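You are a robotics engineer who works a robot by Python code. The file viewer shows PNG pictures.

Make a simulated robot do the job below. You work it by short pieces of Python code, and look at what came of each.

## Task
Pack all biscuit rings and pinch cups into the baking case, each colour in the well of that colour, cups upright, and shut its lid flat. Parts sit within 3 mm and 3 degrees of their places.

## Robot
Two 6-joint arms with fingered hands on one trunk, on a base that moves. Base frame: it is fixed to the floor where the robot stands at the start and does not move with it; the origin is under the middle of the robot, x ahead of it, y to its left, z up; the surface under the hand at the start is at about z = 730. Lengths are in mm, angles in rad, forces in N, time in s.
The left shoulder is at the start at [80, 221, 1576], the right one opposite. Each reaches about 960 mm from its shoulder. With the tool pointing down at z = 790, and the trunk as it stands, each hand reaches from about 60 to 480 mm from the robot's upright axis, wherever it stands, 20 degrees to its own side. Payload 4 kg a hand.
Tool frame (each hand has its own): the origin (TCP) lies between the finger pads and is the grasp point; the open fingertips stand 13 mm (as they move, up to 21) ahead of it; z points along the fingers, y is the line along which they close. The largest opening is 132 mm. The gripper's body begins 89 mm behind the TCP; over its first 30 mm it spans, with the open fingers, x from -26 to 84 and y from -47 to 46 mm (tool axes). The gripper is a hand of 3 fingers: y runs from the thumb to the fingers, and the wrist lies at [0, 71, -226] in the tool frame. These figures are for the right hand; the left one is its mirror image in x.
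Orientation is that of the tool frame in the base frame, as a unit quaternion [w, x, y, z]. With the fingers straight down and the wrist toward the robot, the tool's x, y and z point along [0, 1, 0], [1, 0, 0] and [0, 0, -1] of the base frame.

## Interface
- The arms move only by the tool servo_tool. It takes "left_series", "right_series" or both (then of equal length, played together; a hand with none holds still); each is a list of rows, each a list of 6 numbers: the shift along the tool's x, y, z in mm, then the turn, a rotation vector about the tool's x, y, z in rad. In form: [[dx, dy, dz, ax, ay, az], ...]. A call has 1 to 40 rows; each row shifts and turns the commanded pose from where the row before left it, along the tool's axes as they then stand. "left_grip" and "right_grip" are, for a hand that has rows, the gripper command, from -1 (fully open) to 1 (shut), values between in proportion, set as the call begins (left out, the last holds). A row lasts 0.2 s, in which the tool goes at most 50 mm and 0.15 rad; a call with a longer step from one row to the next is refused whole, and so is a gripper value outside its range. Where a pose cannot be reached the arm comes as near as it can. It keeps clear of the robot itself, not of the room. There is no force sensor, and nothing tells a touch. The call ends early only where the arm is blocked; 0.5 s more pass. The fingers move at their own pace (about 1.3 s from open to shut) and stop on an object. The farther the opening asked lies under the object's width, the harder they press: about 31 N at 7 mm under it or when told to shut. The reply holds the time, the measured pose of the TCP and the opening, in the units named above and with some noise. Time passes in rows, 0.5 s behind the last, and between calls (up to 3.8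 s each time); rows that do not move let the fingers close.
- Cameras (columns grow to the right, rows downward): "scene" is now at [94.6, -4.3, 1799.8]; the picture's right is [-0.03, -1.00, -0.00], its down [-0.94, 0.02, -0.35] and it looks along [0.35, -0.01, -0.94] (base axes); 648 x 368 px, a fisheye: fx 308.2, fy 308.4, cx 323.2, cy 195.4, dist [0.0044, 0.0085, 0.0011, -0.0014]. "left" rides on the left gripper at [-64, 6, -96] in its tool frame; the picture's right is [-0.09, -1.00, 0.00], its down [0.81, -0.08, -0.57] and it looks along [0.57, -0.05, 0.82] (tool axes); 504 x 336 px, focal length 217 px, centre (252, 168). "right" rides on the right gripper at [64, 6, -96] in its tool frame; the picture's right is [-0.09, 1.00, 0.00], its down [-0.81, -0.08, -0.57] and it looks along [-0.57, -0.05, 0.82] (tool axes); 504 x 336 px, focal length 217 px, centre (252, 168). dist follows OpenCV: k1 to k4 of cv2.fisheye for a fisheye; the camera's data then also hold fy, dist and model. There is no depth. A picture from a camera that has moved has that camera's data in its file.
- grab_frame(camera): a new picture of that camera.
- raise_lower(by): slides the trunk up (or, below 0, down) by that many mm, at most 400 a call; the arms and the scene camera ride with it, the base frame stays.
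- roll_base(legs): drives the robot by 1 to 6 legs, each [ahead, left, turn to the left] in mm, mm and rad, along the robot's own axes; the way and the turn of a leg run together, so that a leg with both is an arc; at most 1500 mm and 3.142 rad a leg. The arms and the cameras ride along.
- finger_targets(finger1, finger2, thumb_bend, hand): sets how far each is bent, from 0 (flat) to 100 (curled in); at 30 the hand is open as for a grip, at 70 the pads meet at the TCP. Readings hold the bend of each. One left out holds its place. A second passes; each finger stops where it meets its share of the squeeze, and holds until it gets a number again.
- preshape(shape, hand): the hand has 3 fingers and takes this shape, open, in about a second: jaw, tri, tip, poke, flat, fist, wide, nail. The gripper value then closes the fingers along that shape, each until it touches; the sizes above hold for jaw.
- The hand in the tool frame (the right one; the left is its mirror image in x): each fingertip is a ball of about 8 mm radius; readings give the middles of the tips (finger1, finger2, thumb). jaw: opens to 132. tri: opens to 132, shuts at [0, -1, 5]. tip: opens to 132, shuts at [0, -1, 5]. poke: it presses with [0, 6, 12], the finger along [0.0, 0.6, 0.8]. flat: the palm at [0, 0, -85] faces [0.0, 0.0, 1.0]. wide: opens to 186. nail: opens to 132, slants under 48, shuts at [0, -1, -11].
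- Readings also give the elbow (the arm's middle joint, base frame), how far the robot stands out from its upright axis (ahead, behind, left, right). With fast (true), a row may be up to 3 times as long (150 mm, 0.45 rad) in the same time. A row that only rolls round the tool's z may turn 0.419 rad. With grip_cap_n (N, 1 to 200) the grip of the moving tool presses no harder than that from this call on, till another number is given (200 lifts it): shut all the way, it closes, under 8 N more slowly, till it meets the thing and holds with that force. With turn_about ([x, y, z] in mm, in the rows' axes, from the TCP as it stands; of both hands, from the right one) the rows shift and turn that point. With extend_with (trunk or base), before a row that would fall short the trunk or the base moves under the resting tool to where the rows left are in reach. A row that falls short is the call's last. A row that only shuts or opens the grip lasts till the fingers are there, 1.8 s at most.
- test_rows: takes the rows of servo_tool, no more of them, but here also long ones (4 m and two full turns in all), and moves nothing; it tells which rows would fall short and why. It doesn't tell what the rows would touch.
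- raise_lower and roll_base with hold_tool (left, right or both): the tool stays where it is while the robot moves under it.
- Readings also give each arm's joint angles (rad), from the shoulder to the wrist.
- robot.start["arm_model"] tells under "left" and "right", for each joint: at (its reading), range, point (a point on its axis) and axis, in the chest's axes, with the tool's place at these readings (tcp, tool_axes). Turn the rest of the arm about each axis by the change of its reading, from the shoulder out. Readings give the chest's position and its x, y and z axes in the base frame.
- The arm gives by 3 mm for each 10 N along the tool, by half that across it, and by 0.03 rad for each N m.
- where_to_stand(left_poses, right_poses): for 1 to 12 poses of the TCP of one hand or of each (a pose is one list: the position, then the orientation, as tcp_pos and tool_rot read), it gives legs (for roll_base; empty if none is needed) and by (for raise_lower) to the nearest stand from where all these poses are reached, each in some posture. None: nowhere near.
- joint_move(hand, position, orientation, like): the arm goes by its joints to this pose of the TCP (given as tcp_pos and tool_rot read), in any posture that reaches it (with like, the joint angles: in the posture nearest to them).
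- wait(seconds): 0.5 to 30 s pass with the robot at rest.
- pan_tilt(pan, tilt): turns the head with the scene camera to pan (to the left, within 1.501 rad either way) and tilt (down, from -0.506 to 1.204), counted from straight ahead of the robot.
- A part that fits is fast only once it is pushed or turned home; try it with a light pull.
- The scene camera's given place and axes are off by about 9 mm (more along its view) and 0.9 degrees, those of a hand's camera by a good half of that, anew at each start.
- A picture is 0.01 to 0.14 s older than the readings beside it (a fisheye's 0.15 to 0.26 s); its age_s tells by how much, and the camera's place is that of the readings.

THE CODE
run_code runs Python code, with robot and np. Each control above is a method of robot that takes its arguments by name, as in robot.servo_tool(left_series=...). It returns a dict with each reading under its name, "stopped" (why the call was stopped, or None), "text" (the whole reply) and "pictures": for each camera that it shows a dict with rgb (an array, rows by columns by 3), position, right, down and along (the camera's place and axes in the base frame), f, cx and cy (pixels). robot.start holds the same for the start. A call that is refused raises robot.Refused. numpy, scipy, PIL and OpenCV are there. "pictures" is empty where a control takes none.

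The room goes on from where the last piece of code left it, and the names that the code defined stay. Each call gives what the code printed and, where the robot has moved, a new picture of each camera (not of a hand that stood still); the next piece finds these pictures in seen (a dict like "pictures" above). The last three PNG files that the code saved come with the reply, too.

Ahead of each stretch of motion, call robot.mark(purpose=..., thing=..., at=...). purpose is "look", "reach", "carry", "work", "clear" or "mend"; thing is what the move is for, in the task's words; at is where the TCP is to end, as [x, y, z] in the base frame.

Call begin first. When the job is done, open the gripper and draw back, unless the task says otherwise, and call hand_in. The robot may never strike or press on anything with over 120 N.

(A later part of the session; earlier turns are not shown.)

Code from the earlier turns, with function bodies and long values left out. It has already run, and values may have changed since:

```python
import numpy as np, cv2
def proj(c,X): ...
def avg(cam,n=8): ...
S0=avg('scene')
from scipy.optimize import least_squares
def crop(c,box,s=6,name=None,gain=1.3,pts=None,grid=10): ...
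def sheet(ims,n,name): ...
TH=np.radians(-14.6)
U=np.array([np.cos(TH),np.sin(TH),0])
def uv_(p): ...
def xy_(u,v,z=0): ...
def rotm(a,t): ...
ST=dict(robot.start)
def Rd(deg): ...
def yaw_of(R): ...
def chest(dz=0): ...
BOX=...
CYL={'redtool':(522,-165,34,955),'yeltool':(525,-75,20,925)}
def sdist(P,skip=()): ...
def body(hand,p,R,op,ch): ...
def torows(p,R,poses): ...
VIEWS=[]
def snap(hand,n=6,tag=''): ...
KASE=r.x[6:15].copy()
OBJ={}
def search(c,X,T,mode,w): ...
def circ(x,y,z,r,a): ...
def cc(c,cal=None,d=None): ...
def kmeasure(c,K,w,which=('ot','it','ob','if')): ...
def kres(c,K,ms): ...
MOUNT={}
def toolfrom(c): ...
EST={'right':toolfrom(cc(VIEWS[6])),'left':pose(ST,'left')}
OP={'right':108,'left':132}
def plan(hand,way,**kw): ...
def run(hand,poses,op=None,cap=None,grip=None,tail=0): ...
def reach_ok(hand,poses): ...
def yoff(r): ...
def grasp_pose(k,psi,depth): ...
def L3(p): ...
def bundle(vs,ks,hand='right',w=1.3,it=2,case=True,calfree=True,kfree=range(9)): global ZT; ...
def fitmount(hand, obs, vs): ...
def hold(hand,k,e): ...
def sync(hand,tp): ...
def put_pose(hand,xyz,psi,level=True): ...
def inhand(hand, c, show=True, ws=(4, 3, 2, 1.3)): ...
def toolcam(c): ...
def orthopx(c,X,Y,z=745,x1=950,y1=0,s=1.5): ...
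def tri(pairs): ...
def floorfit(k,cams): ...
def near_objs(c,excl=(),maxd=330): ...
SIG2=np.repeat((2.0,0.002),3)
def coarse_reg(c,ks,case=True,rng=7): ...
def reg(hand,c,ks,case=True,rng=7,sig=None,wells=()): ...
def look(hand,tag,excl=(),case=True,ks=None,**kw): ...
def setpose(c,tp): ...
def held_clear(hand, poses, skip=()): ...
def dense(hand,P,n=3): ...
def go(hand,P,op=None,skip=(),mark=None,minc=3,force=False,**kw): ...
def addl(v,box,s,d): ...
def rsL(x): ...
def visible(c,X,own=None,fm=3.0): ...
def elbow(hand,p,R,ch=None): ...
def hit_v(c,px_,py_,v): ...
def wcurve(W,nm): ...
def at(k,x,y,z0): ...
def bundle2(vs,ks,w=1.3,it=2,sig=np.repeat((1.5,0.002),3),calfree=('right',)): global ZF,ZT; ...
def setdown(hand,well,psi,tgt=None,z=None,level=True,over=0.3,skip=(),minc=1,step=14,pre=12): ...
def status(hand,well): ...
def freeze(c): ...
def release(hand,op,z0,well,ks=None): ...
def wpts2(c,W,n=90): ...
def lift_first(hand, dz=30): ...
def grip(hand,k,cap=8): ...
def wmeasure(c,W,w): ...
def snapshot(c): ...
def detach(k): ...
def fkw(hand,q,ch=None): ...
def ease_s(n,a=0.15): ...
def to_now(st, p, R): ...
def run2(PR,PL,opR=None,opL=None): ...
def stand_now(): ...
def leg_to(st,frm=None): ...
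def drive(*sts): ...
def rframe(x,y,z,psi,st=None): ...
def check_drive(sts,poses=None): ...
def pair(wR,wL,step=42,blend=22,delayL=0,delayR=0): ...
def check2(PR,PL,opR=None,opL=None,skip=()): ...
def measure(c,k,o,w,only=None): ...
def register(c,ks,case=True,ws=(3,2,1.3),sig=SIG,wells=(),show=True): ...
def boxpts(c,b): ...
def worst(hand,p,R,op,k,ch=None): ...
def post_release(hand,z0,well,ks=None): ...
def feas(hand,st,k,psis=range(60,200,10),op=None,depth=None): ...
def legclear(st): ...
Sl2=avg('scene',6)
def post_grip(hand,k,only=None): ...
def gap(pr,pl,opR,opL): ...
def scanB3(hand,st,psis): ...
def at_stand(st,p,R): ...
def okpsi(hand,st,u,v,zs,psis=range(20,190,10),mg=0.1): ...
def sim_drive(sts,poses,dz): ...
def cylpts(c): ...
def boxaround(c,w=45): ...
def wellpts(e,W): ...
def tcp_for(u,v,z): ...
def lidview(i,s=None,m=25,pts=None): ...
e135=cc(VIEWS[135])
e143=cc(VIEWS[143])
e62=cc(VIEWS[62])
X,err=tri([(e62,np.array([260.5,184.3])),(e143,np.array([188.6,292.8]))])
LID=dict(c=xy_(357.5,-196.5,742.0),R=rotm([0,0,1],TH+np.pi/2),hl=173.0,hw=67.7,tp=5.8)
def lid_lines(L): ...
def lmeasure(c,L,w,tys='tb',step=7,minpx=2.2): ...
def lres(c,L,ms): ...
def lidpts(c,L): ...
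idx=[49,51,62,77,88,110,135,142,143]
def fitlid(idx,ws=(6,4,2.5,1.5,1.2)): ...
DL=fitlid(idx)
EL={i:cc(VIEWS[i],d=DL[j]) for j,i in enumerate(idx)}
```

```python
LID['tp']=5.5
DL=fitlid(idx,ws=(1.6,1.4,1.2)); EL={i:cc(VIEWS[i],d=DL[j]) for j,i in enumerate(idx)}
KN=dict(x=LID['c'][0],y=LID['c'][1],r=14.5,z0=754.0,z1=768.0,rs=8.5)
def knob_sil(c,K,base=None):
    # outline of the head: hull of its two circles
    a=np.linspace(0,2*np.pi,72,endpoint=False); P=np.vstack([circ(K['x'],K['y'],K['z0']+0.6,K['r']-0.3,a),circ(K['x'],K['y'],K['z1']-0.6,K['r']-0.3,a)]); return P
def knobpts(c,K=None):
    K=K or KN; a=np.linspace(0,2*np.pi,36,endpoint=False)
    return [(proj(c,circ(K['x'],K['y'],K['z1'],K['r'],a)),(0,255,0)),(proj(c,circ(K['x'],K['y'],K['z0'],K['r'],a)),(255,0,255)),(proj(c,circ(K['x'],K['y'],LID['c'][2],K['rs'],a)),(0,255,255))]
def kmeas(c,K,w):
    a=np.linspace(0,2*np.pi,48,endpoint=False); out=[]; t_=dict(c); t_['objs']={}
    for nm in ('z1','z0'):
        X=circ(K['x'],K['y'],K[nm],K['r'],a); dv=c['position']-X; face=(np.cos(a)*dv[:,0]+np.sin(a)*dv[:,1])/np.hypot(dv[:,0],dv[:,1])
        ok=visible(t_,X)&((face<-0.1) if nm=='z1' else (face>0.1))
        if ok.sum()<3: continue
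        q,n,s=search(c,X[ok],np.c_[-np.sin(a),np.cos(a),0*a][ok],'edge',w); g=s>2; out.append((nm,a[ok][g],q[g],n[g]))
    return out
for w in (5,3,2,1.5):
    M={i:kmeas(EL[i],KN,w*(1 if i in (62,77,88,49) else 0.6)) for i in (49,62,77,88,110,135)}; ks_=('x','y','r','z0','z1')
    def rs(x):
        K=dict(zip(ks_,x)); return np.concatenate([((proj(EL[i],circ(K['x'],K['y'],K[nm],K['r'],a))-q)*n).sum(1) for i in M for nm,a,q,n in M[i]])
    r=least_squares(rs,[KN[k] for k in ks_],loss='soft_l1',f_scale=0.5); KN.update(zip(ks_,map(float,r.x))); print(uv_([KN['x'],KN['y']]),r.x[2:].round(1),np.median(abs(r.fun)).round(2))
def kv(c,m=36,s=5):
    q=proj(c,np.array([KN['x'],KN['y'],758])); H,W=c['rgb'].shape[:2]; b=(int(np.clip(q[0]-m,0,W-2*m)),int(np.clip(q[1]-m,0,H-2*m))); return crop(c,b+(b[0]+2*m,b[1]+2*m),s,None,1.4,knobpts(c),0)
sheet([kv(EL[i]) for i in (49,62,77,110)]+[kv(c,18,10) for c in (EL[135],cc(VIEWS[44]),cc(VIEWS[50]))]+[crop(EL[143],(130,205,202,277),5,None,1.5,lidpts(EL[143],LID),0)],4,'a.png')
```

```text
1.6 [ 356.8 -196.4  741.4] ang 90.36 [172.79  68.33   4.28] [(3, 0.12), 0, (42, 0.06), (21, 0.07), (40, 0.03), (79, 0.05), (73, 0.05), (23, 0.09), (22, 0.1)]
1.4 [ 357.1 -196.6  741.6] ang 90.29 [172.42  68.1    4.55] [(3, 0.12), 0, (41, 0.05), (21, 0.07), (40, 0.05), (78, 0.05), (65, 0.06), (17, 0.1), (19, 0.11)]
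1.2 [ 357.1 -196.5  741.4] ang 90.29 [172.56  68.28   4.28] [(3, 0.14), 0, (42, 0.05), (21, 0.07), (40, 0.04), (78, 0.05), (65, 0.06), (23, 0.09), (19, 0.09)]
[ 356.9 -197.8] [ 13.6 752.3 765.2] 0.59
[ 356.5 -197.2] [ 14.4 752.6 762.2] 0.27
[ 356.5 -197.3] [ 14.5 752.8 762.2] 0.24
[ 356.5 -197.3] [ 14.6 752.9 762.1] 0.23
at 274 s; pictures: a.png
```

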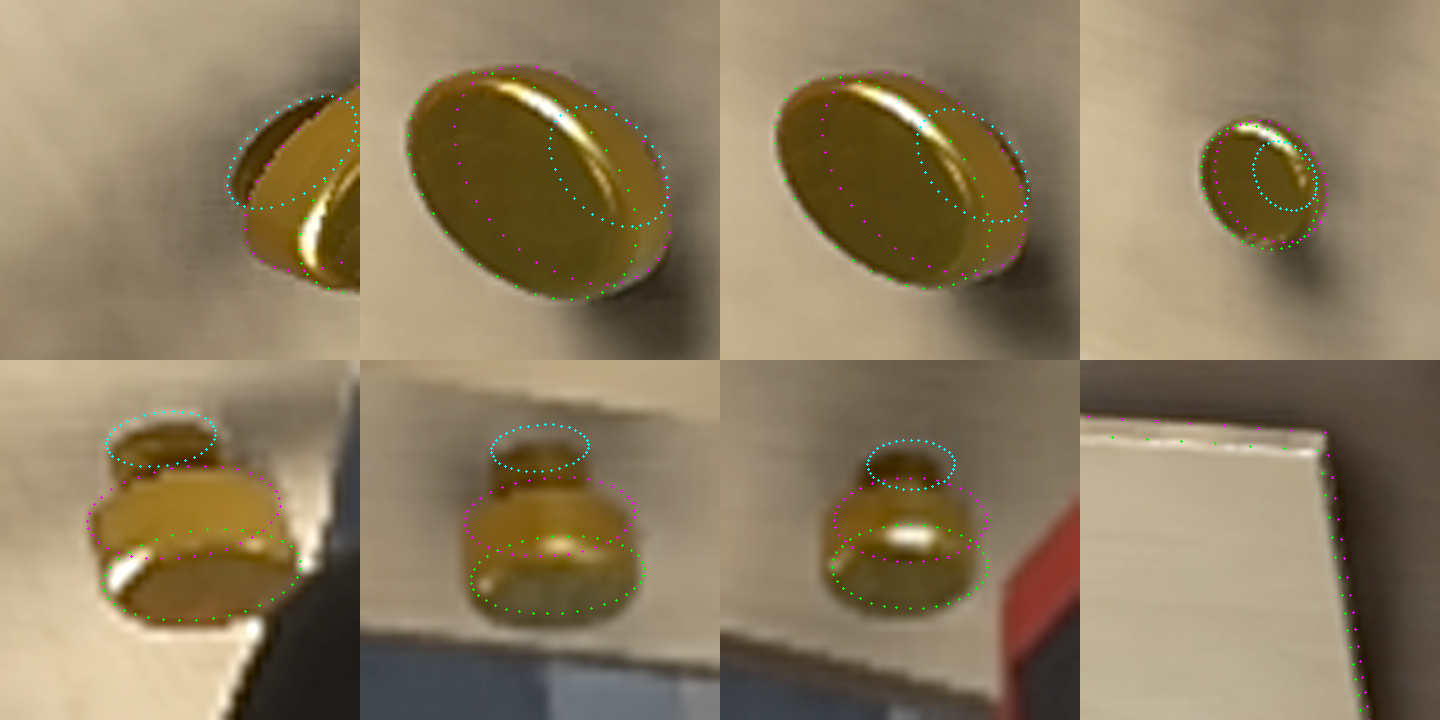

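```python
LID.update(c=xy_(357.0,-196.9,741.6),hl=172.5,hw=68.0,tp=5.0); KN.update(r=15.0,z0=751.6,z1=763.6); KN['x'],KN['y']=xy_(356.8,-197.0)[:2]
def fakecam(hand,p,R,op):
    t,M=MOUNT[hand]; Mw=R@M; c=dict(VIEWS[143 if hand=='left' else 135]); c.update(position=p+R@t,right=Mw[:,0],down=Mw[:,1],along=Mw[:,2],tcp=(p,R),tips=np.array([[12,op/2+8,5],[-12,op/2+8,5],[0,-op/2-8,4]]),objs={}); return c
ch=chest(); kp=(np.array([KN['x'],KN['y'],761.5]),Rd(180))
edge=np.array([xy_(u,-418.5,779) for u in np.linspace(475,817,20)])
for u,v,z in ((690,-130,840),(720,-150,850),(700,-90,850),(660,-110,850),(740,-100,870)):
    for ps in (125,135,143):
        pl=(xy_(u,v,z),Rd(ps)); S,q,mg=body('left',*pl,104,ch); d=sdist(S[:,:3]); near=sorted([(round((d[k]-S[:,3]).min()),k) for k in d])[:2]
        print((u,v,z,ps),'margin %.2f'%mg,near,'gap at knob',gap((kp[0]+[0,0,50],kp[1]),pl,50,104)[0],''.join('.x'[int(b)] for b in visible(fakecam('left',*pl,104),edge,'case')),''.join('.x'[int(b)] for b in visible(fakecam('left',*pl,132),edge,'case')))
```

```text
(690, -130, 840, 125) margin 0.71 [(62, 'cloth'), (67, 'redtool')] gap at knob -4 xxxxxx........xxx... xxxxx........xxxx...
(690, -130, 840, 135) margin 0.78 [(62, 'cloth'), (64, 'redtool')] gap at knob -9 xxxxxxxxx........xxx xxxxxxxxx.......xxxx
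(690, -130, 840, 143) margin 0.63 [(62, 'cloth'), (62, 'redtool')] gap at knob -13 xxxxxxxxxxx........x xxxxxxxxxxx.......xx
(720, -150, 850, 125) margin 0.74 [(72, 'cloth'), (72, 'cloth2')] gap at knob 6 xxxxxxxxx.......xxxx xxxxxxxx........xxxx
(720, -150, 850, 135) margin 0.75 [(70, 'redtool'), (72, 'cloth')] gap at knob -2 xxxxxxxxxxxx.......x xxxxxxxxxxx.......xx
(720, -150, 850, 143) margin 0.60 [(67, 'redtool'), (72, 'cloth')] gap at knob -8 xxxxxxxxxxxxxx...... xxxxxxxxxxxxxx......
(700, -90, 850, 125) margin 0.65 [(72, 'cloth'), (74, 'cloth2')] gap at knob 13 xxxx..........xxxx.. xxxx..........xxxx..
(700, -90, 850, 135) margin 0.75 [(72, 'cloth'), (77, 'cloth2')] gap at knob 6 xxxxxxxxx........xxx xxxxxxxx.........xxx
(700, -90, 850, 143) margin 0.71 [(72, 'cloth'), (80, 'cloth2')] gap at knob 1 xxxxxxxxxxx......... xxxxxxxxxxx........x
(660, -110, 850, 125) margin 0.63 [(61, 'block'), (72, 'cloth')] gap at knob -6 xxx.........xxxx.... xxx.........xxxx....
(660, -110, 850, 135) margin 0.73 [(55, 'block'), (66, 'yeltool')] gap at knob -8 xxxxxxx........xxxx. xxxxxxx........xxxx.
(660, -110, 850, 143) margin 0.65 [(52, 'block'), (61, 'yeltool')] gap at knob -9 xxxxxxxxxx.......xxx xxxxxxxxx........xxx
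(740, -100, 870, 125) margin 0.67 [(92, 'cloth'), (92, 'cloth2')] gap at knob 37 xxxxxxxx.........xxx xxxxxxxx........xxxx
(740, -100, 870, 135) margin 0.76 [(92, 'cloth'), (92, 'cloth2')] gap at knob 26 xxxxxxxxxxxx........ xxxxxxxxxxx........x
(740, -100, 870, 143) margin 0.68 [(91, 'redtool'), (92, 'cloth')] gap at knob 19 xxxxxxxxxxxxxxx..... xxxxxxxxxxxxxx......
at 274 s; pictures: none, as the robot has not moved
```

```python
for u,v,z in ((690,20,890),(690,70,900),(720,0,910),(720,40,920)):
    for ps in (135,150,158):
        pl=(xy_(u,v,z),Rd(ps)); S,q,mg=body('left',*pl,104,ch); d=sdist(S[:,:3]); near=sorted([(round((d[k]-S[:,3]).min()),k) for k in d])[:2]
        print((u,v,z,ps),'margin %.2f'%mg,near,'gap at knob',gap((kp[0]+[0,0,50],kp[1]),pl,50,104)[0],''.join('.x'[int(b)] for b in visible(fakecam('left',*pl,104),edge,'case')))
for ps in (170,180,190):
    for z in (761.5,812): print(ps,z,robot.test_rows(right_series=torows(*EST['right'],[(xy_(357,-400,830),Rd(170)),(xy_(357,-197,z),Rd(ps))]))['text'].split('\n')[0],elbow('right',xy_(357,-197,z),Rd(ps)))
```

```text
(690, 20, 890, 135) margin 0.55 [(92, 'trayR'), (94, 'trayF')] gap at knob 46 xxxxx............xxx
(690, 20, 890, 150) margin 0.68 [(92, 'trayR'), (97, 'trayF')] gap at knob 34 xxxxxxxxxxxx........
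(690, 20, 890, 158) margin 0.59 [(92, 'trayR'), (99, 'trayF')] gap at knob 28 xxxxxxxxxxxxxxxx....
(690, 70, 900, 135) margin 0.50 [(104, 'trayF'), (107, 'trayR')] gap at knob 72 xxxx.............xxx
(690, 70, 900, 150) margin 0.63 [(104, 'trayR'), (107, 'trayF')] gap at knob 58 xxxxxxxxxxxx........
(690, 70, 900, 158) margin 0.67 [(103, 'trayR'), (108, 'trayF')] gap at knob 51 xxxxxxxxxxxxxxxx....
(720, 0, 910, 135) margin 0.56 [(112, 'trayF'), (112, 'trayR')] gap at knob 55 xxxxxxxxx..........x
(720, 0, 910, 150) margin 0.67 [(112, 'trayR'), (113, 'trayF')] gap at knob 42 xxxxxxxxxxxxxxx.....
(720, 0, 910, 158) margin 0.53 [(113, 'trayR'), (114, 'trayF')] gap at knob 35 xxxxxxxxxxxxxxxxxx..
(720, 40, 920, 135) margin 0.52 [(122, 'trayF'), (122, 'trayR')] gap at knob 76 xxxxxxxx...........x
(720, 40, 920, 150) margin 0.65 [(122, 'trayF'), (122, 'trayR')] gap at knob 61 xxxxxxxxxxxxxxx.....
(720, 40, 920, 158) margin 0.59 [(122, 'trayF'), (122, 'trayR')] gap at knob 54 xxxxxxxxxxxxxxxxxx..
170 761.5 right hand would fall short: row 2 (row 2: the arm would meet the other arm; short by 124.0 mm and 0.0 rad; the last pose is in reach with the trunk moved by 50.0 mm; with extend_with the robot looks for a place from which the rows are in reach) (array([  99., -154., -370.]), array([-1.24,  0.08,  1.4 , -0.69, -1.32, -1.74]))
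170 812 right hand would fall short: row 2 (row 2: the arm would meet the other arm; short by 122.0 mm and 0.0 rad; the last pose is in reach with the trunk moved by 100.0 mm; with extend_with the robot looks for a place from which the rows are in reach) (array([  97., -160., -371.]), array([-1.24,  0.07,  1.57, -0.67, -1.43, -1.84]))
180 761.5 right hand would fall short: row 2 (row 2: the arm would meet the other arm; short by 120.0 mm and 0.105 rad; the last pose is in reach with the trunk moved by 50.0 mm; with extend_with the robot looks for a place from which the rows are in reach) (array([  96., -165., -372.]), array([-1.23,  0.05,  1.44, -0.65, -1.2 , -1.9 ]))
180 812 right hand would fall short: row 2 (row 2: the arm would meet the other arm; short by 118.0 mm and 0.105 rad; the last pose is in reach with the trunk moved by 100.0 mm; with extend_with the robot looks for a place from which the rows are in reach) (array([  94., -171., -373.]), array([-1.23,  0.03,  1.61, -0.63, -1.33, -1.99]))
190 761.5 right hand would fall short: row 2 (row 2: the arm would meet the other arm; short by 115.0 mm and 0.192 rad; the last pose is in reach with the trunk moved by 50.0 mm; with extend_with the robot looks for a place from which the rows are in reach) (array([  93., -176., -373.]), array([-1.21,  0.02,  1.47, -0.6 , -1.1 , -2.07]))
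190 812 right hand would fall short: row 2 (row 2: the arm would meet the other arm; short by 114.0 mm and 0.192 rad; the last pose is in reach with the trunk moved by 100.0 mm; with extend_with the robot looks for a place from which the rows are in reach) (array([  91., -181., -374.]), array([-1.21,  0.01,  1.64, -0.56, -1.22, -2.16]))
at 274 s; pictures: scene
```

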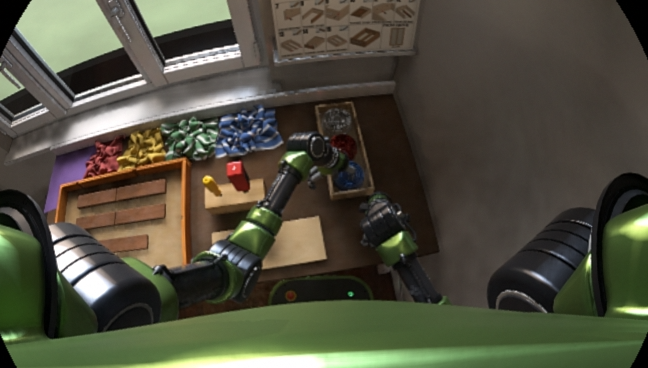

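```python
pL,RL=EST['left']
psiL=np.degrees(np.arctan2(LID['R'][1,0],LID['R'][0,0])-TH); psiK=psiL+90; print(psiK)
kg=np.array([KN['x'],KN['y'],756.8+5])-Rd(psiK)[:,1]*yoff(15)
wL=[(pL+5*U+[0,0,10],RL),(pL+12*U+[0,0,55],RL),(xy_(650,-290,890),Rd(112)),(xy_(700,-110,915),Rd(134)),(xy_(715,45,918),Rd(152))]
wR=[(xy_(357,-300,830),Rd(175)),(kg+[0,0,42],Rd(psiK))]
for dr in (6,8,10):
    PR,PL=pair(wR,wL,delayR=dr,blend=12); ok=check2(PR,PL,skip=('B1','B2','B3','B4')); print(ok)
th=np.array([-0.4,-61.1,4.2]); print([uv_(p+R@th-[OBJ['B3']['x'],OBJ['B3']['y'],768.7]) for p,R in PL[:4]])
```

```text
180.29404117942175
right n 19 joint margin 0.49 max step 0.11 [('knob', (36, 18)), ('lid', (49, 18)), ('block', (51, 18)), ('table', (61, 18)), ('redtool', (62, 18))]
   finger clearance ('knob', 36.5) held (99,)
left n 19 joint margin 0.60 max step 0.07 [('table', (35, 0)), ('other', (62, 18)), ('redtool', (72, 9)), ('block', (75, 6)), ('lid', (81, 0))]
   finger clearance ('near', 34.5) held (99,)
every row is in reach
True
right n 19 joint margin 0.49 max step 0.13 [('knob', (36, 18)), ('lid', (49, 18)), ('block', (51, 18)), ('table', (61, 18)), ('redtool', (62, 18))]
   finger clearance ('knob', 36.5) held (99,)
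left n 19 joint margin 0.60 max step 0.07 [('table', (35, 0)), ('other', (62, 18)), ('redtool', (72, 9)), ('block', (75, 6)), ('lid', (81, 0))]
   finger clearance ('near', 34.5) held (99,)
every row is in reach
True
right n 21 joint margin 0.49 max step 0.13 [('knob', (36, 20)), ('lid', (49, 20)), ('block', (51, 20)), ('table', (61, 20)), ('redtool', (62, 20))]
   finger clearance ('knob', 36.5) held (99,)
left n 21 joint margin 0.60 max step 0.07 [('table', (34, 0)), ('other', (62, 20)), ('redtool', (72, 10)), ('block', (75, 6)), ('lid', (80, 0))]
   finger clearance ('near', 34.4) held (99,)
every row is in reach
True
[array([-13.3,   0.4,   4.4]), array([-9.6,  0.4, 16.3]), array([-6.1,  0.4, 36.9]), array([ 4.6,  7.9, 59. ])]
at 274 s; pictures: scene
```

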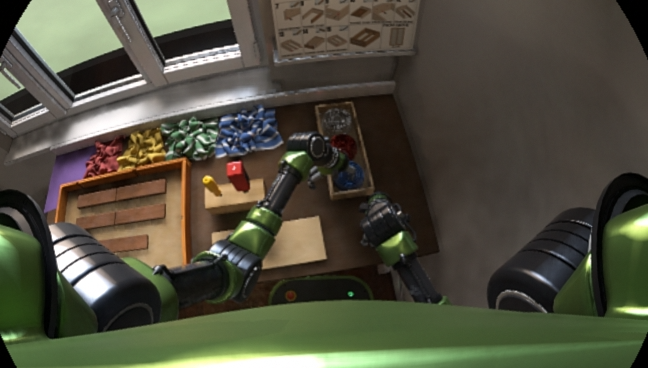

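```python
PR,PL=pair(wR,wL,delayR=8,blend=12)
robot.mark(purpose='reach',thing='lid',at=L3(kg))
run2(PR,PL,opR=52)
cR=snap('right',tag='over knob'); cL=snap('left',tag='left parked'); Sn=avg('scene',8); Sn['hand']='scene'
eR=cc(cR); crop(eR,(0,0,504,336),2,'a.png',1.3,lidpts(eR,LID)+knobpts(eR),0)
crop(cc(cL),(100,190,400,336),4,'b.png',1.6,None,0); crop(Sn,(300,90,400,210),8,'c.png',1.6,None,0);
```

```text
right t 278.5 at [ 358.9 -197.9  804.9] yaw -179.8 read-plan [ 0.6 -1.1  1.1] [ 0.001 -0.002 -0.001] op 51.5 chest z 1424.3
left t 278.5 at [716.3  44.1 918.1] yaw 151.9 read-plan [ 1.  -1.2  0.1] [-0.002 -0.001 -0.002] op 104.0 chest z 1424.3
view 144 right over knob tcp [ 358.9 -197.9  804.9] yaw -179.8 tilt [0.0016 0.0012] op 51.5 cam in tool [ 61.8   6.2 -96. ]
view 145 left left parked tcp [716.3  44.1 918.1] yaw 151.9 tilt [ 0.0008 -0.0018] op 104.0 cam in tool [-63.8   4.4 -97. ]
at 278 s; pictures: scene, right, left, a.png, b.png, c.png
```

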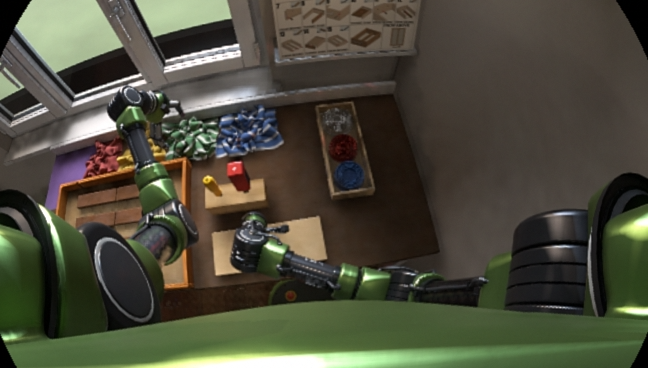

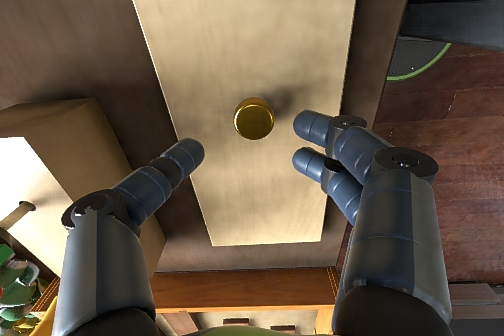

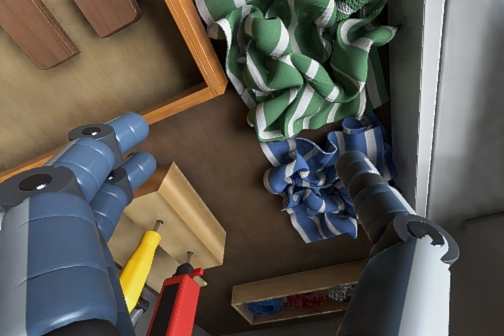

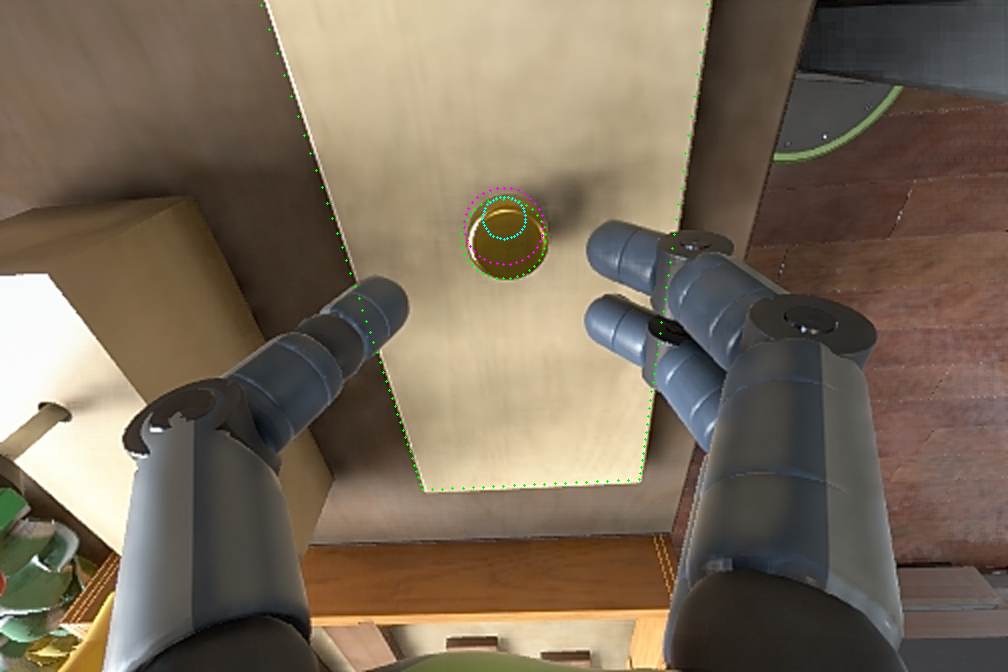

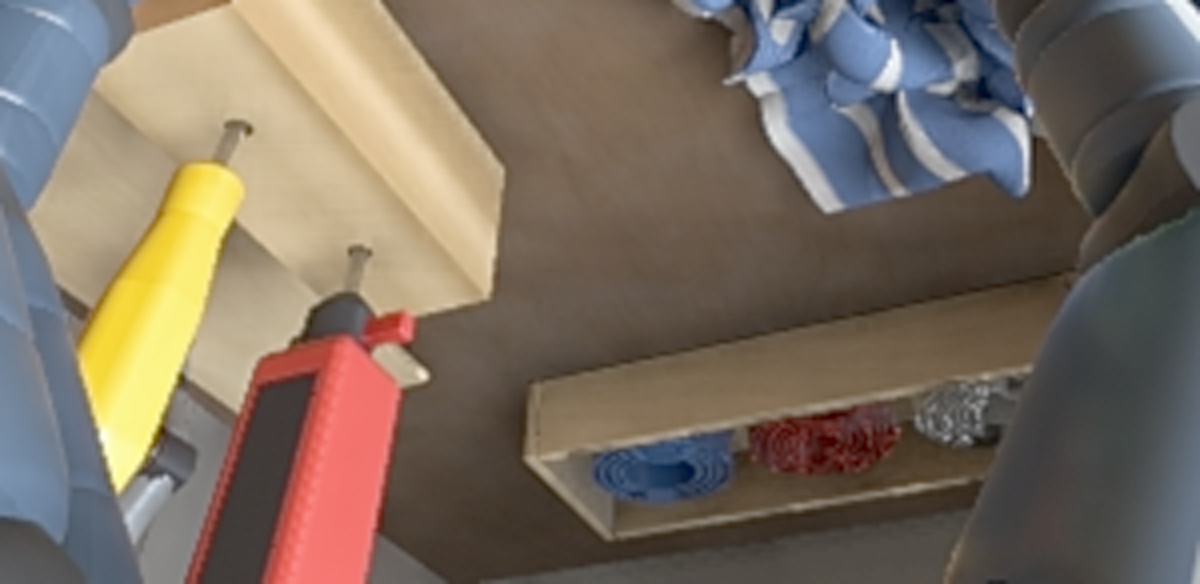

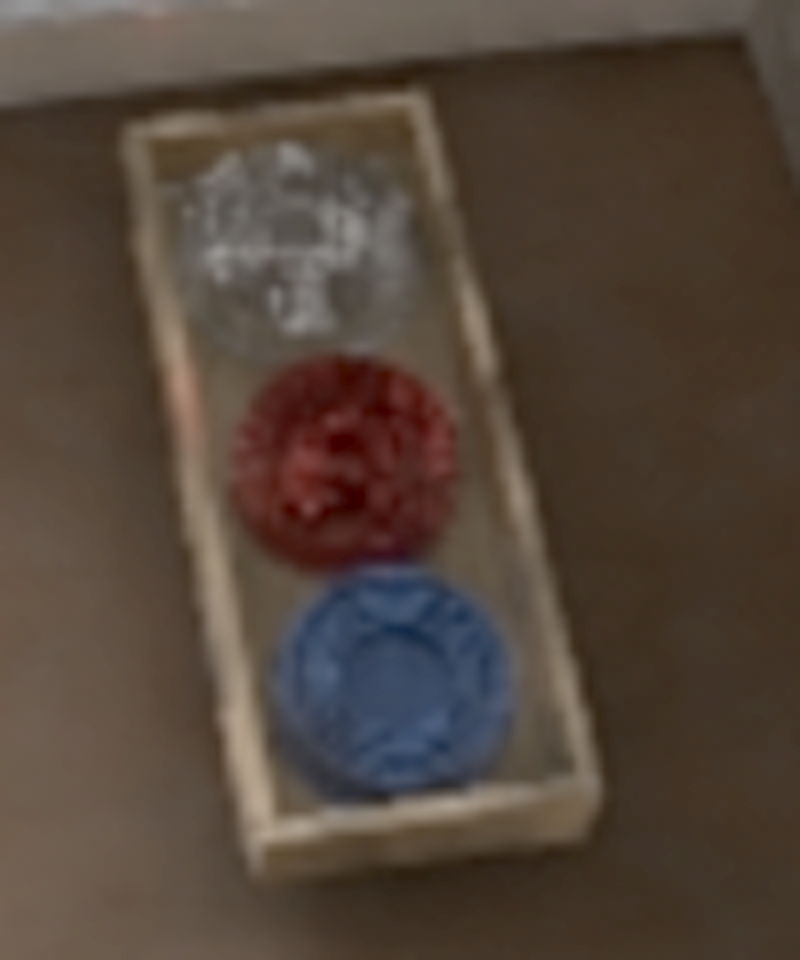

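```python
crop(Sn,(30,80,460,310),4,'a.png',1.5,None,0)
crop(Sl2,(280,50,620,320),4,'b.png',1.5,None,0)
crop(S0,(0,0,648,368),2,'c.png',1.4,None,0);
```

```text
at 278 s; pictures: a.png, b.png, c.png
```

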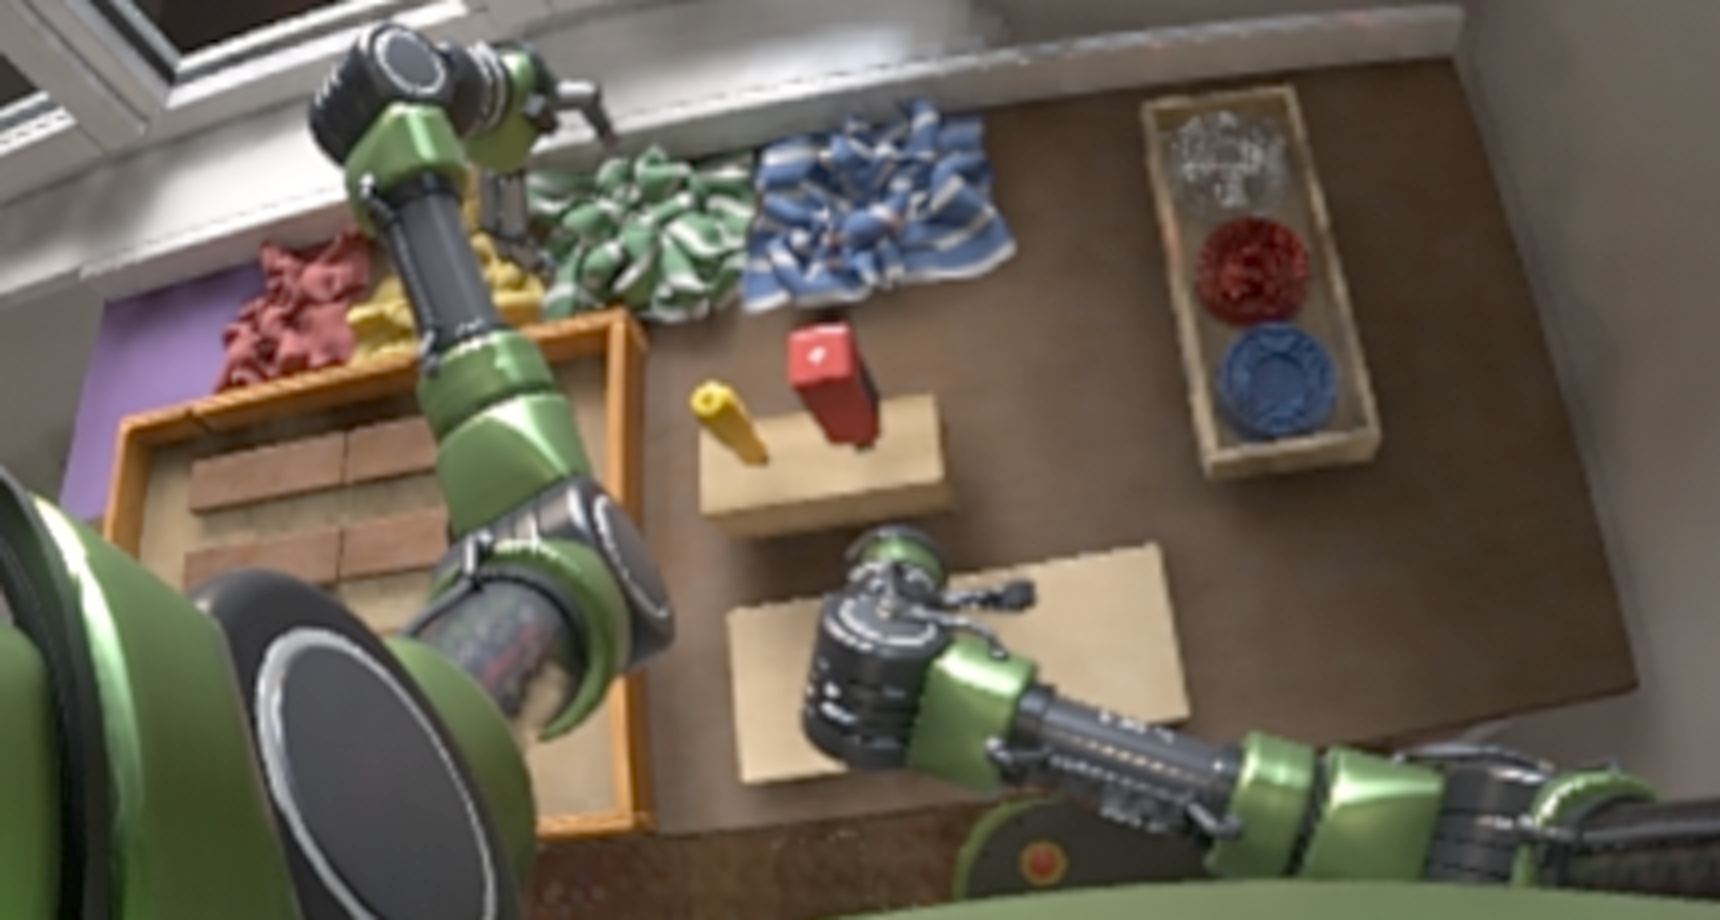

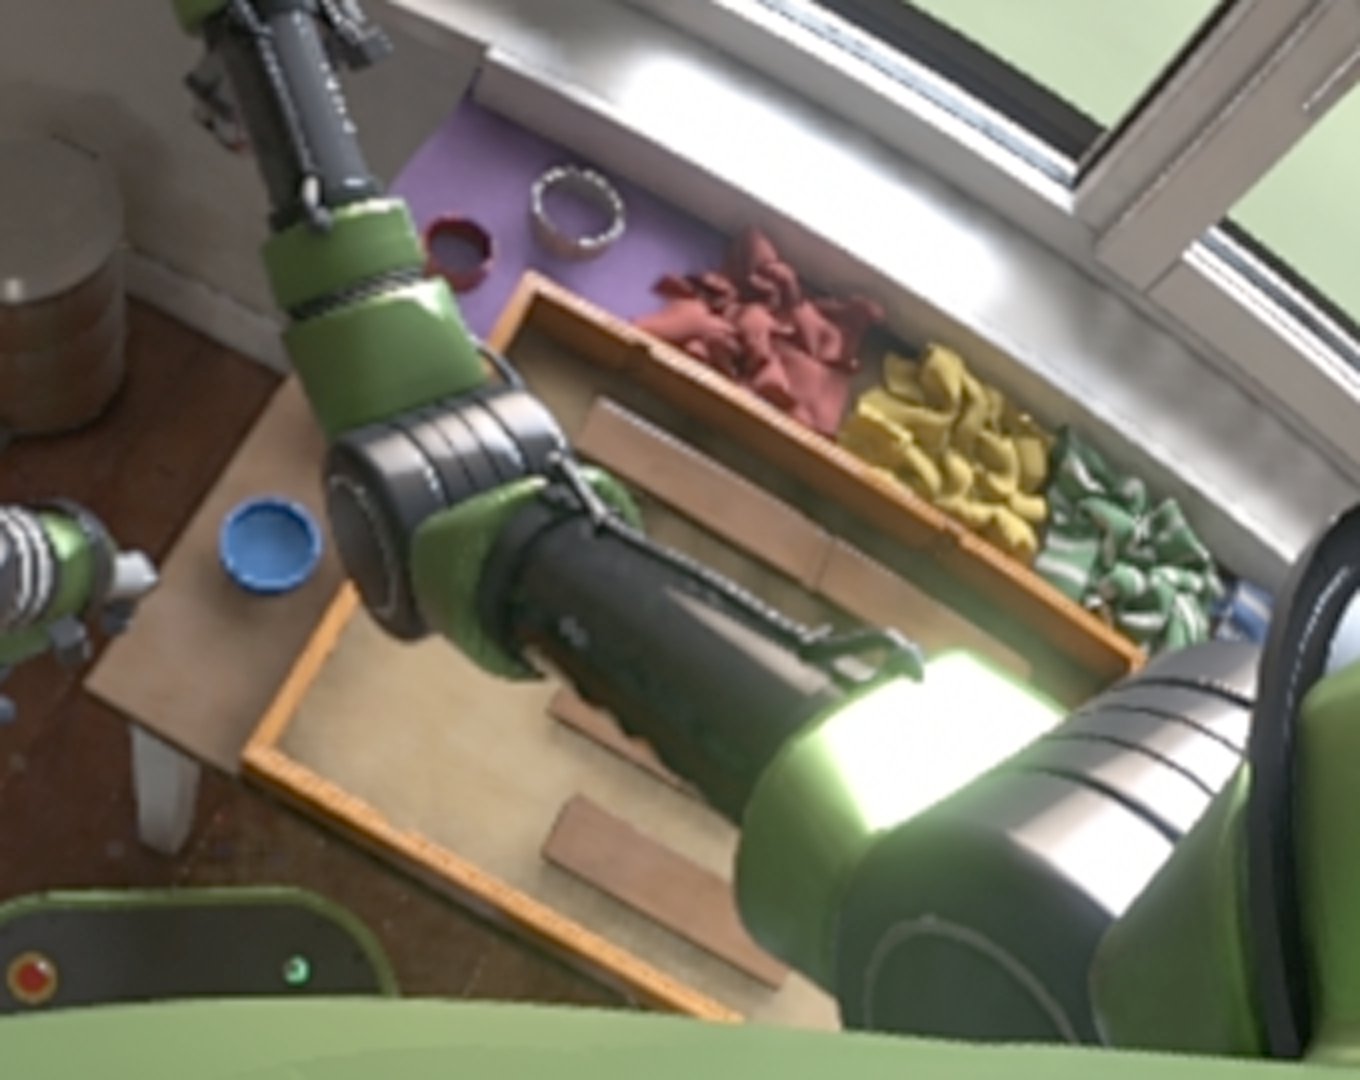

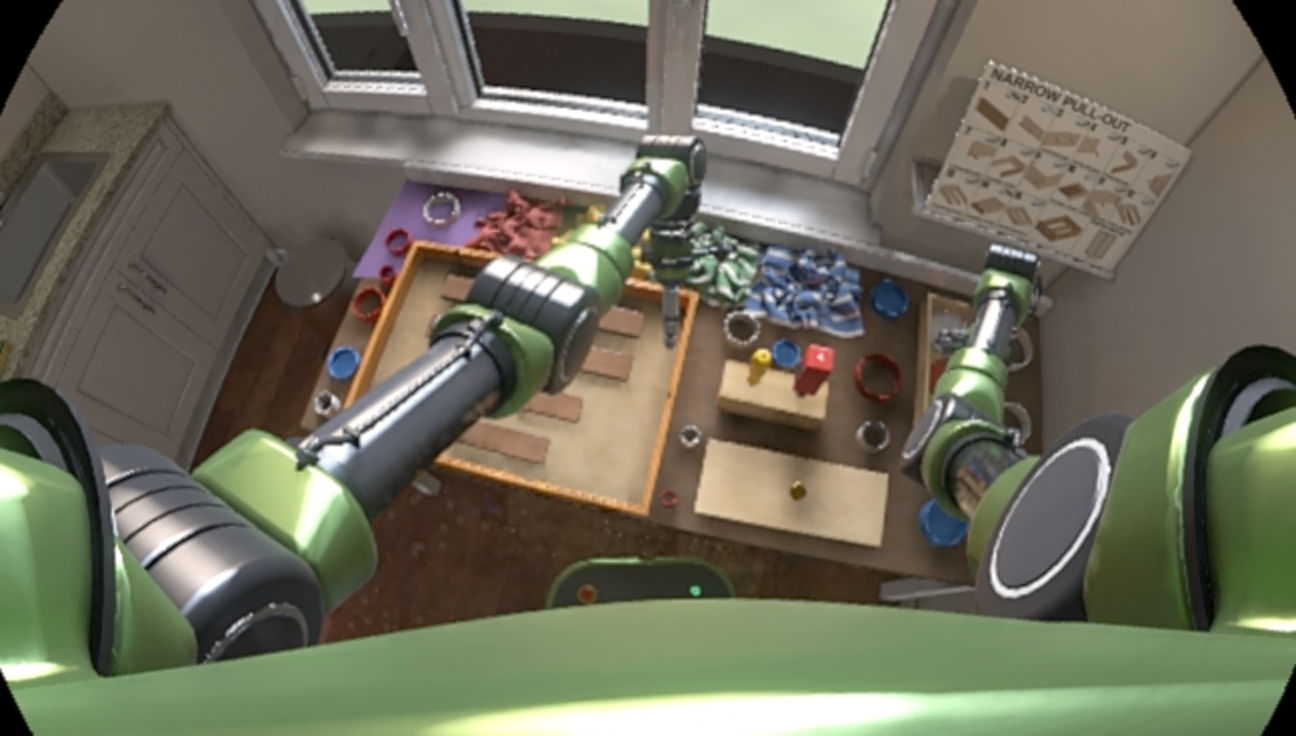

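```python
def kn_meas(c,L,w):
    a=np.linspace(0,2*np.pi,48,endpoint=False); out=[]; t_=dict(c); t_['objs']={}
    for z,sg in ((KN['z1']-741.6-1.3,-1),(KN['z0']-741.6+1.3,1)):
        N=np.c_[np.cos(a),np.sin(a),0*a]; Xl=N*14.7+[0,0,z]; X=L['c']+Xl@L['R'].T; dv=(c['position']-X)@L['R']; face=(N[:,:2]*dv[:,:2]).sum(1)/np.hypot(dv[:,0],dv[:,1])
        ok=visible(t_,X,'case',fm=1.5)&(face*sg>0.15)
        if ok.sum()<3: continue
        q,n,s=search(c,X[ok],(np.c_[-np.sin(a),np.cos(a),0*a]@L['R'].T)[ok],'edge',w); g=s>2; out.append((Xl[ok][g],q[g],n[g]))
    return out
def kn_res(c,L,ms): return np.concatenate([((proj(c,L['c']+Xl@L['R'].T)-q)*n).sum(1)*0.5 for Xl,q,n in ms]+[np.zeros(0)])
def reglid(c,L,sig=None,ws=(4,2.5,1.5,1.2),d0=None,free_hw=False):
    sig=SIG2 if sig is None else sig; d=np.zeros(6) if d0 is None else np.array(d0,float); L=dict(L)
    for w in ws:
        e=cc(c,d=d); M=lmeasure(e,L,w,'t',step=5); MK=kn_meas(e,L,w)
        def rs(x):
            e=cc(c,d=x[:6]); L2=dict(L,hw=L['hw']+x[6]*free_hw); return np.concatenate([lres(e,L2,M),kn_res(e,L2,MK),np.tile(x[:6]/sig*0.6/8,64),x[6:]*0.1])
        r=least_squares(rs,np.r_[d,0]+1e-3*np.r_[sig,1]*0+np.r_[sig,1]*0.3,loss='soft_l1',f_scale=0.4,x_scale=np.r_[sig,1]); d=r.x[:6]; L['hw']+=r.x[6]*free_hw
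    e=cc(c,d=d); f=lres(e,L,M); fk_=kn_res(e,L,MK)
    print('lid reg',d.round(4),'hw %.2f'%L['hw'],'n',len(f),'med %.2f'%np.median(abs(f)),'knob n',len(fk_),'mean %.2f'%(fk_.mean()*2 if len(fk_) else 0),'med %.2f'%(np.median(abs(fk_))*2 if len(fk_) else 0)); return e,d
print(SIG2)
e_,d_=reglid(cR,LID,free_hw=True); print(uv_(toolfrom(e_)[0]),(toolfrom(e_)[0]-cR['tcp'][0]).round(1))
eR,d_=reglid(cR,LID); print(uv_(toolfrom(eR)[0]),(toolfrom(eR)[0]-cR['tcp'][0]).round(1),yaw_of(toolfrom(eR)[1]),toolfrom(eR)[1][:2,2])
sheet([crop(eR,(215,80,295,160),8,None,1.3,knobpts(eR),0),crop(eR,(190,180,350,260),6,None,1.3,lidpts(eR,LID),0)],2,'a.png')
```

```text
[2.    2.    2.    0.002 0.002 0.002]
lid reg [-1.5304 -1.0463  0.5044  0.0021  0.0005 -0.0004] hw 67.59 n 93 med 0.06 knob n 42 mean -0.24 med 0.26
[ 359.1 -196.8  804. ] [ 0.5  1.  -0.9]
lid reg [-1.5108 -0.6493 -0.4396  0.0041  0.0002 -0.0005] hw 68.00 n 93 med 0.07 knob n 42 mean -0.18 med 0.26
[ 359.1 -197.2  804.9] [0.3 0.6 0. ] -179.7289023433363 [ 0.00254136 -0.00400157]
at 278 s; pictures: a.png
```

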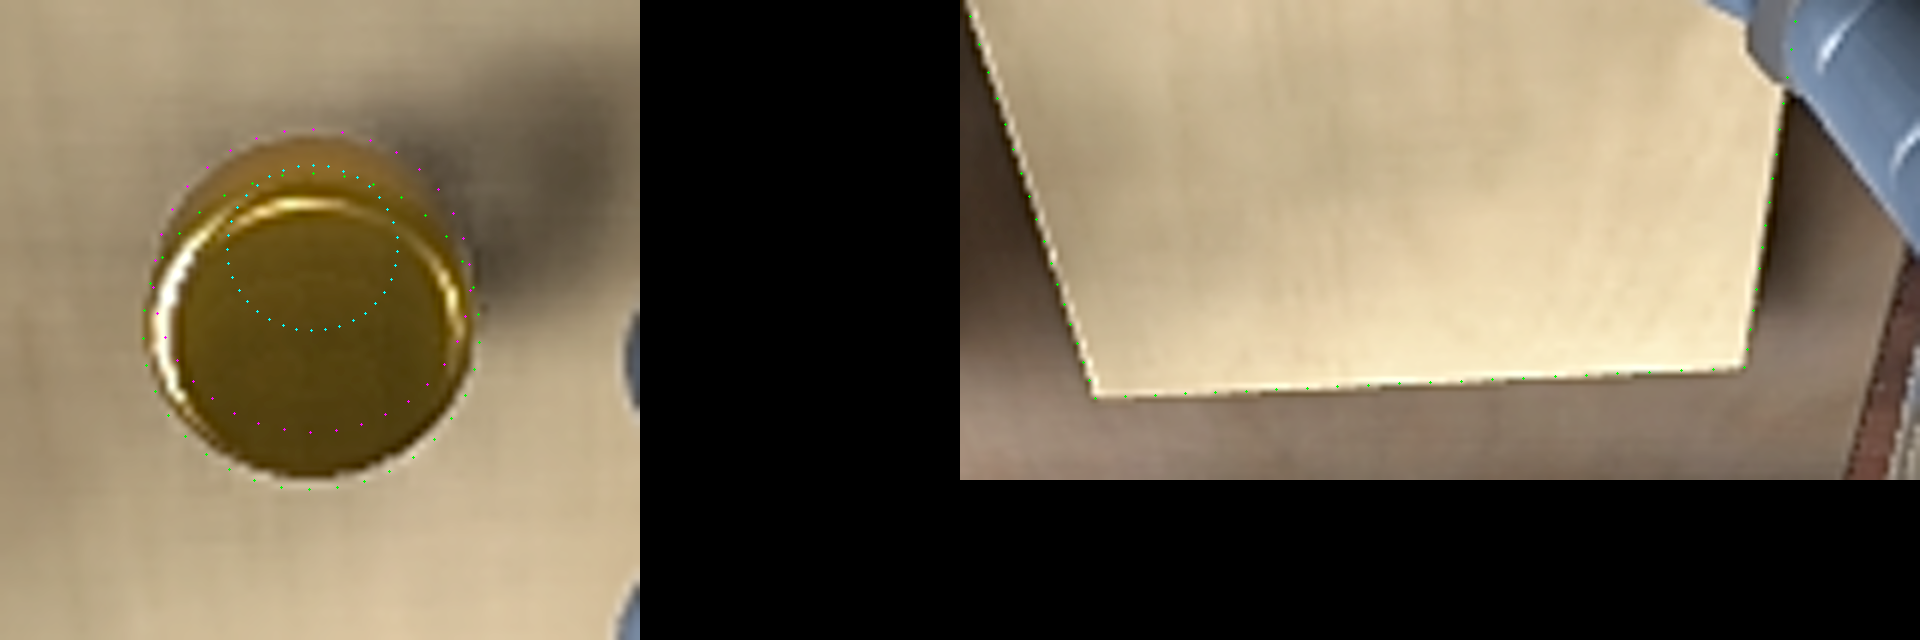

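```python
LID['hw']=67.75; KN['x'],KN['y']=LID['c'][:2]
eR,d_=reglid(cR,LID); cR['dcal']=d_; EST['right']=toolfrom(eR)
kg=np.array([KN['x'],KN['y'],757.0+5])-Rd(psiK)[:,1]*1.3
CYL.pop('knob'); BOX['lid']=(289,425,-370,-24,730,741.6)
P=plan('right',[(kg+[0,0,30],Rd(psiK)),(kg,Rd(psiK))],step=15,blend=4)
if go('right',P,mark=('reach','lid',kg)):
    cR=snap('right',tag='around knob'); eR,d_=reglid(cR,LID); cR['dcal']=d_; EST['right']=toolfrom(eR)
    print('off',(EST['right'][1].T@(kg-EST['right'][0])).round(1),yaw_of(EST['right'][1]),EST['right'][1][:2,2].round(4),ST['right_fingertips'])
    crop(eR,(0,0,504,336),2,'a.png',1.3,lidpts(eR,LID)+knobpts(eR),0)
```

```text
lid reg [-1.5181 -0.8851  0.145   0.0029  0.0004 -0.0005] hw 67.75 n 93 med 0.06 knob n 42 mean -0.19 med 0.25
right n 5 joint margin 0.64 max step 0.04 [('lid', (7, 4)), ('table', (19, 4)), ('block', (58, 4)), ('other', (63, 0)), ('redtool', (69, 0))]
   finger clearance ('lid', 7.4) held clearance (99,)
every row is in reach
right t 279.8 at [ 360.4 -197.7  761.5] yaw -179.8 read-plan [ 1.8 -1.3 -0.5] [-0.002 -0.001 -0.001] op 51.5 chest z 1424.3
view 146 right around knob tcp [ 360.4 -197.7  761.5] yaw -179.8 tilt [ 0.0012 -0.0016] op 51.5 cam in tool [ 65.2   8.2 -96.4]
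lid reg [-2.227   1.6532  1.5271  0.0025  0.0009 -0.0015] hw 67.75 n 82 med 0.06 knob n 42 mean -0.17 med 0.20
off [-0.5  1.1 -0.2] -179.74578635657207 [ 0.0008 -0.0043] [[12.1, 34.1, 5.3], [-11.8, 33.2, 4.5], [0.3, -33.5, 4.9]]
at 280 s; pictures: scene, right, a.png
```

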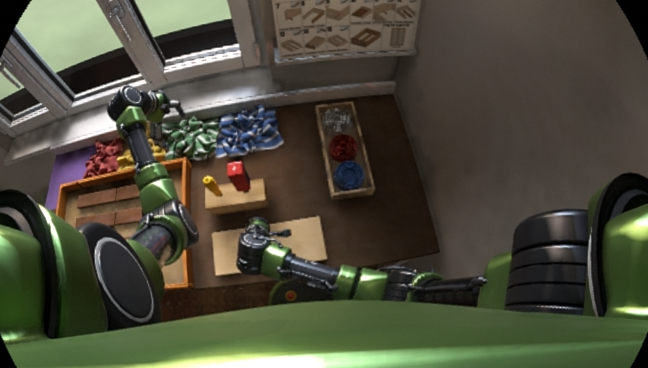

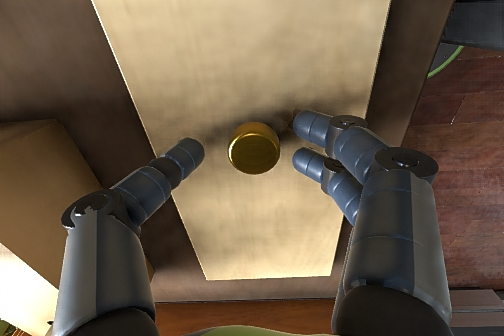

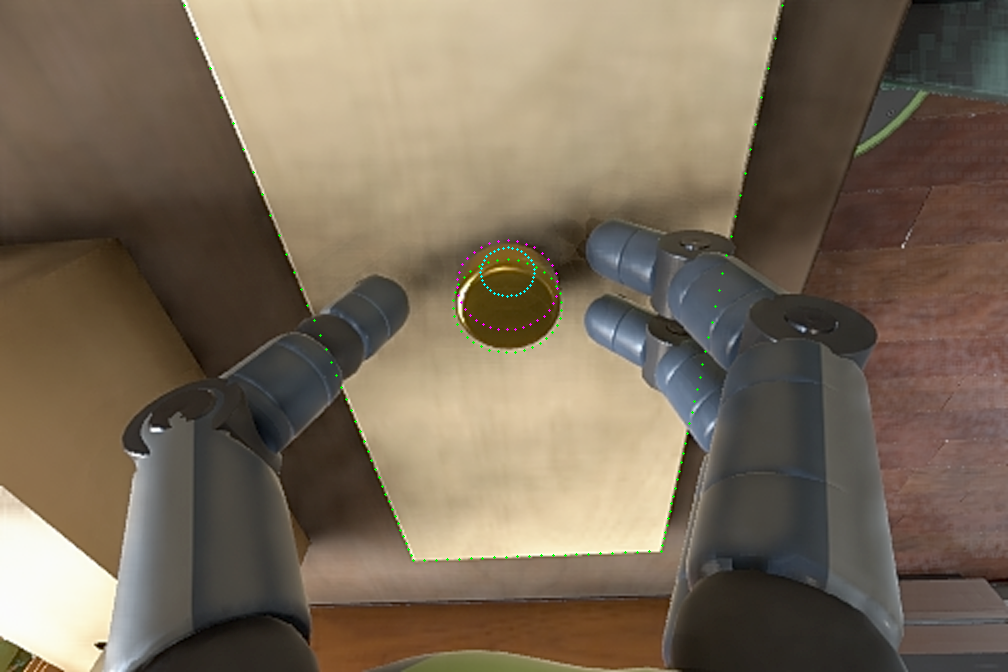

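```python
run('right',[],grip=1.0,cap=24,tail=1); OP['right']=24; print(ST['right_fingertips'])
LH={}
def lid_inhand(c,L,show=True):
    # the lid's pose in the tool frame, from its edges and knob in this view; the world plays no part
    e,d=reglid(c,L,sig=np.repeat((5,0.03),3),d0=c.get('dcal')); p,R=toolfrom(e)
    H=dict(c=R.T@(L['c']-p),R=R.T@L['R'])
    print('   lid top centre in tool',H['c'].round(2),'normal',H['R'][:,2].round(4),'long axis',H['R'][:,0].round(4)); return H,e
def lid_at(tp,H=None):
    H=H or LH; return dict(LID,c=tp[0]+tp[1]@H['c'],R=tp[1]@H['R'],up=True)
H0,_=lid_inhand(cR,LID)
cR=snap('right',tag='knob gripped'); setpose(cR,EST['right']); H,e=lid_inhand(cR,LID); LH.update(H)
crop(e,(0,0,504,336),2,'a.png',1.3,lidpts(e,LID)+knobpts(e),0);
```

```text
right t 283.0 at [ 359.5 -195.6  761.7] yaw -179.8 read-plan [ 0.6  1.7 -0.1] [ 0.004  0.001 -0.001] op 22.9 chest z 1424.3
[[12.5, 17.2, 4.7], [-12.8, 18.8, 5.5], [-0.2, -18.1, 3.0]]
lid reg [-2.3863  1.7299  1.5022  0.0029  0.0019 -0.0014] hw 67.75 n 84 med 0.10 knob n 42 mean -0.17 med 0.17
   lid top centre in tool [-0.6   2.41 20.19] normal [ 0.0043 -0.001  -1.    ] long axis [-1.      0.0002 -0.0043]
view 147 right knob gripped tcp [ 359.5 -195.6  761.7] yaw -179.8 tilt [0. 0.] op 22.9 cam in tool [ 65.    6.  -95.7]
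lid reg [-0.5528 -0.8919 -0.0934  0.0046  0.008   0.0043] hw 67.75 n 77 med 0.08 knob n 31 mean -0.28 med 0.29
   lid top centre in tool [-1.23  0.74 19.34] normal [ 0.0042  0.0086 -1.    ] long axis [-1.      0.0021 -0.0041]
at 283 s; pictures: scene, right, a.png
```

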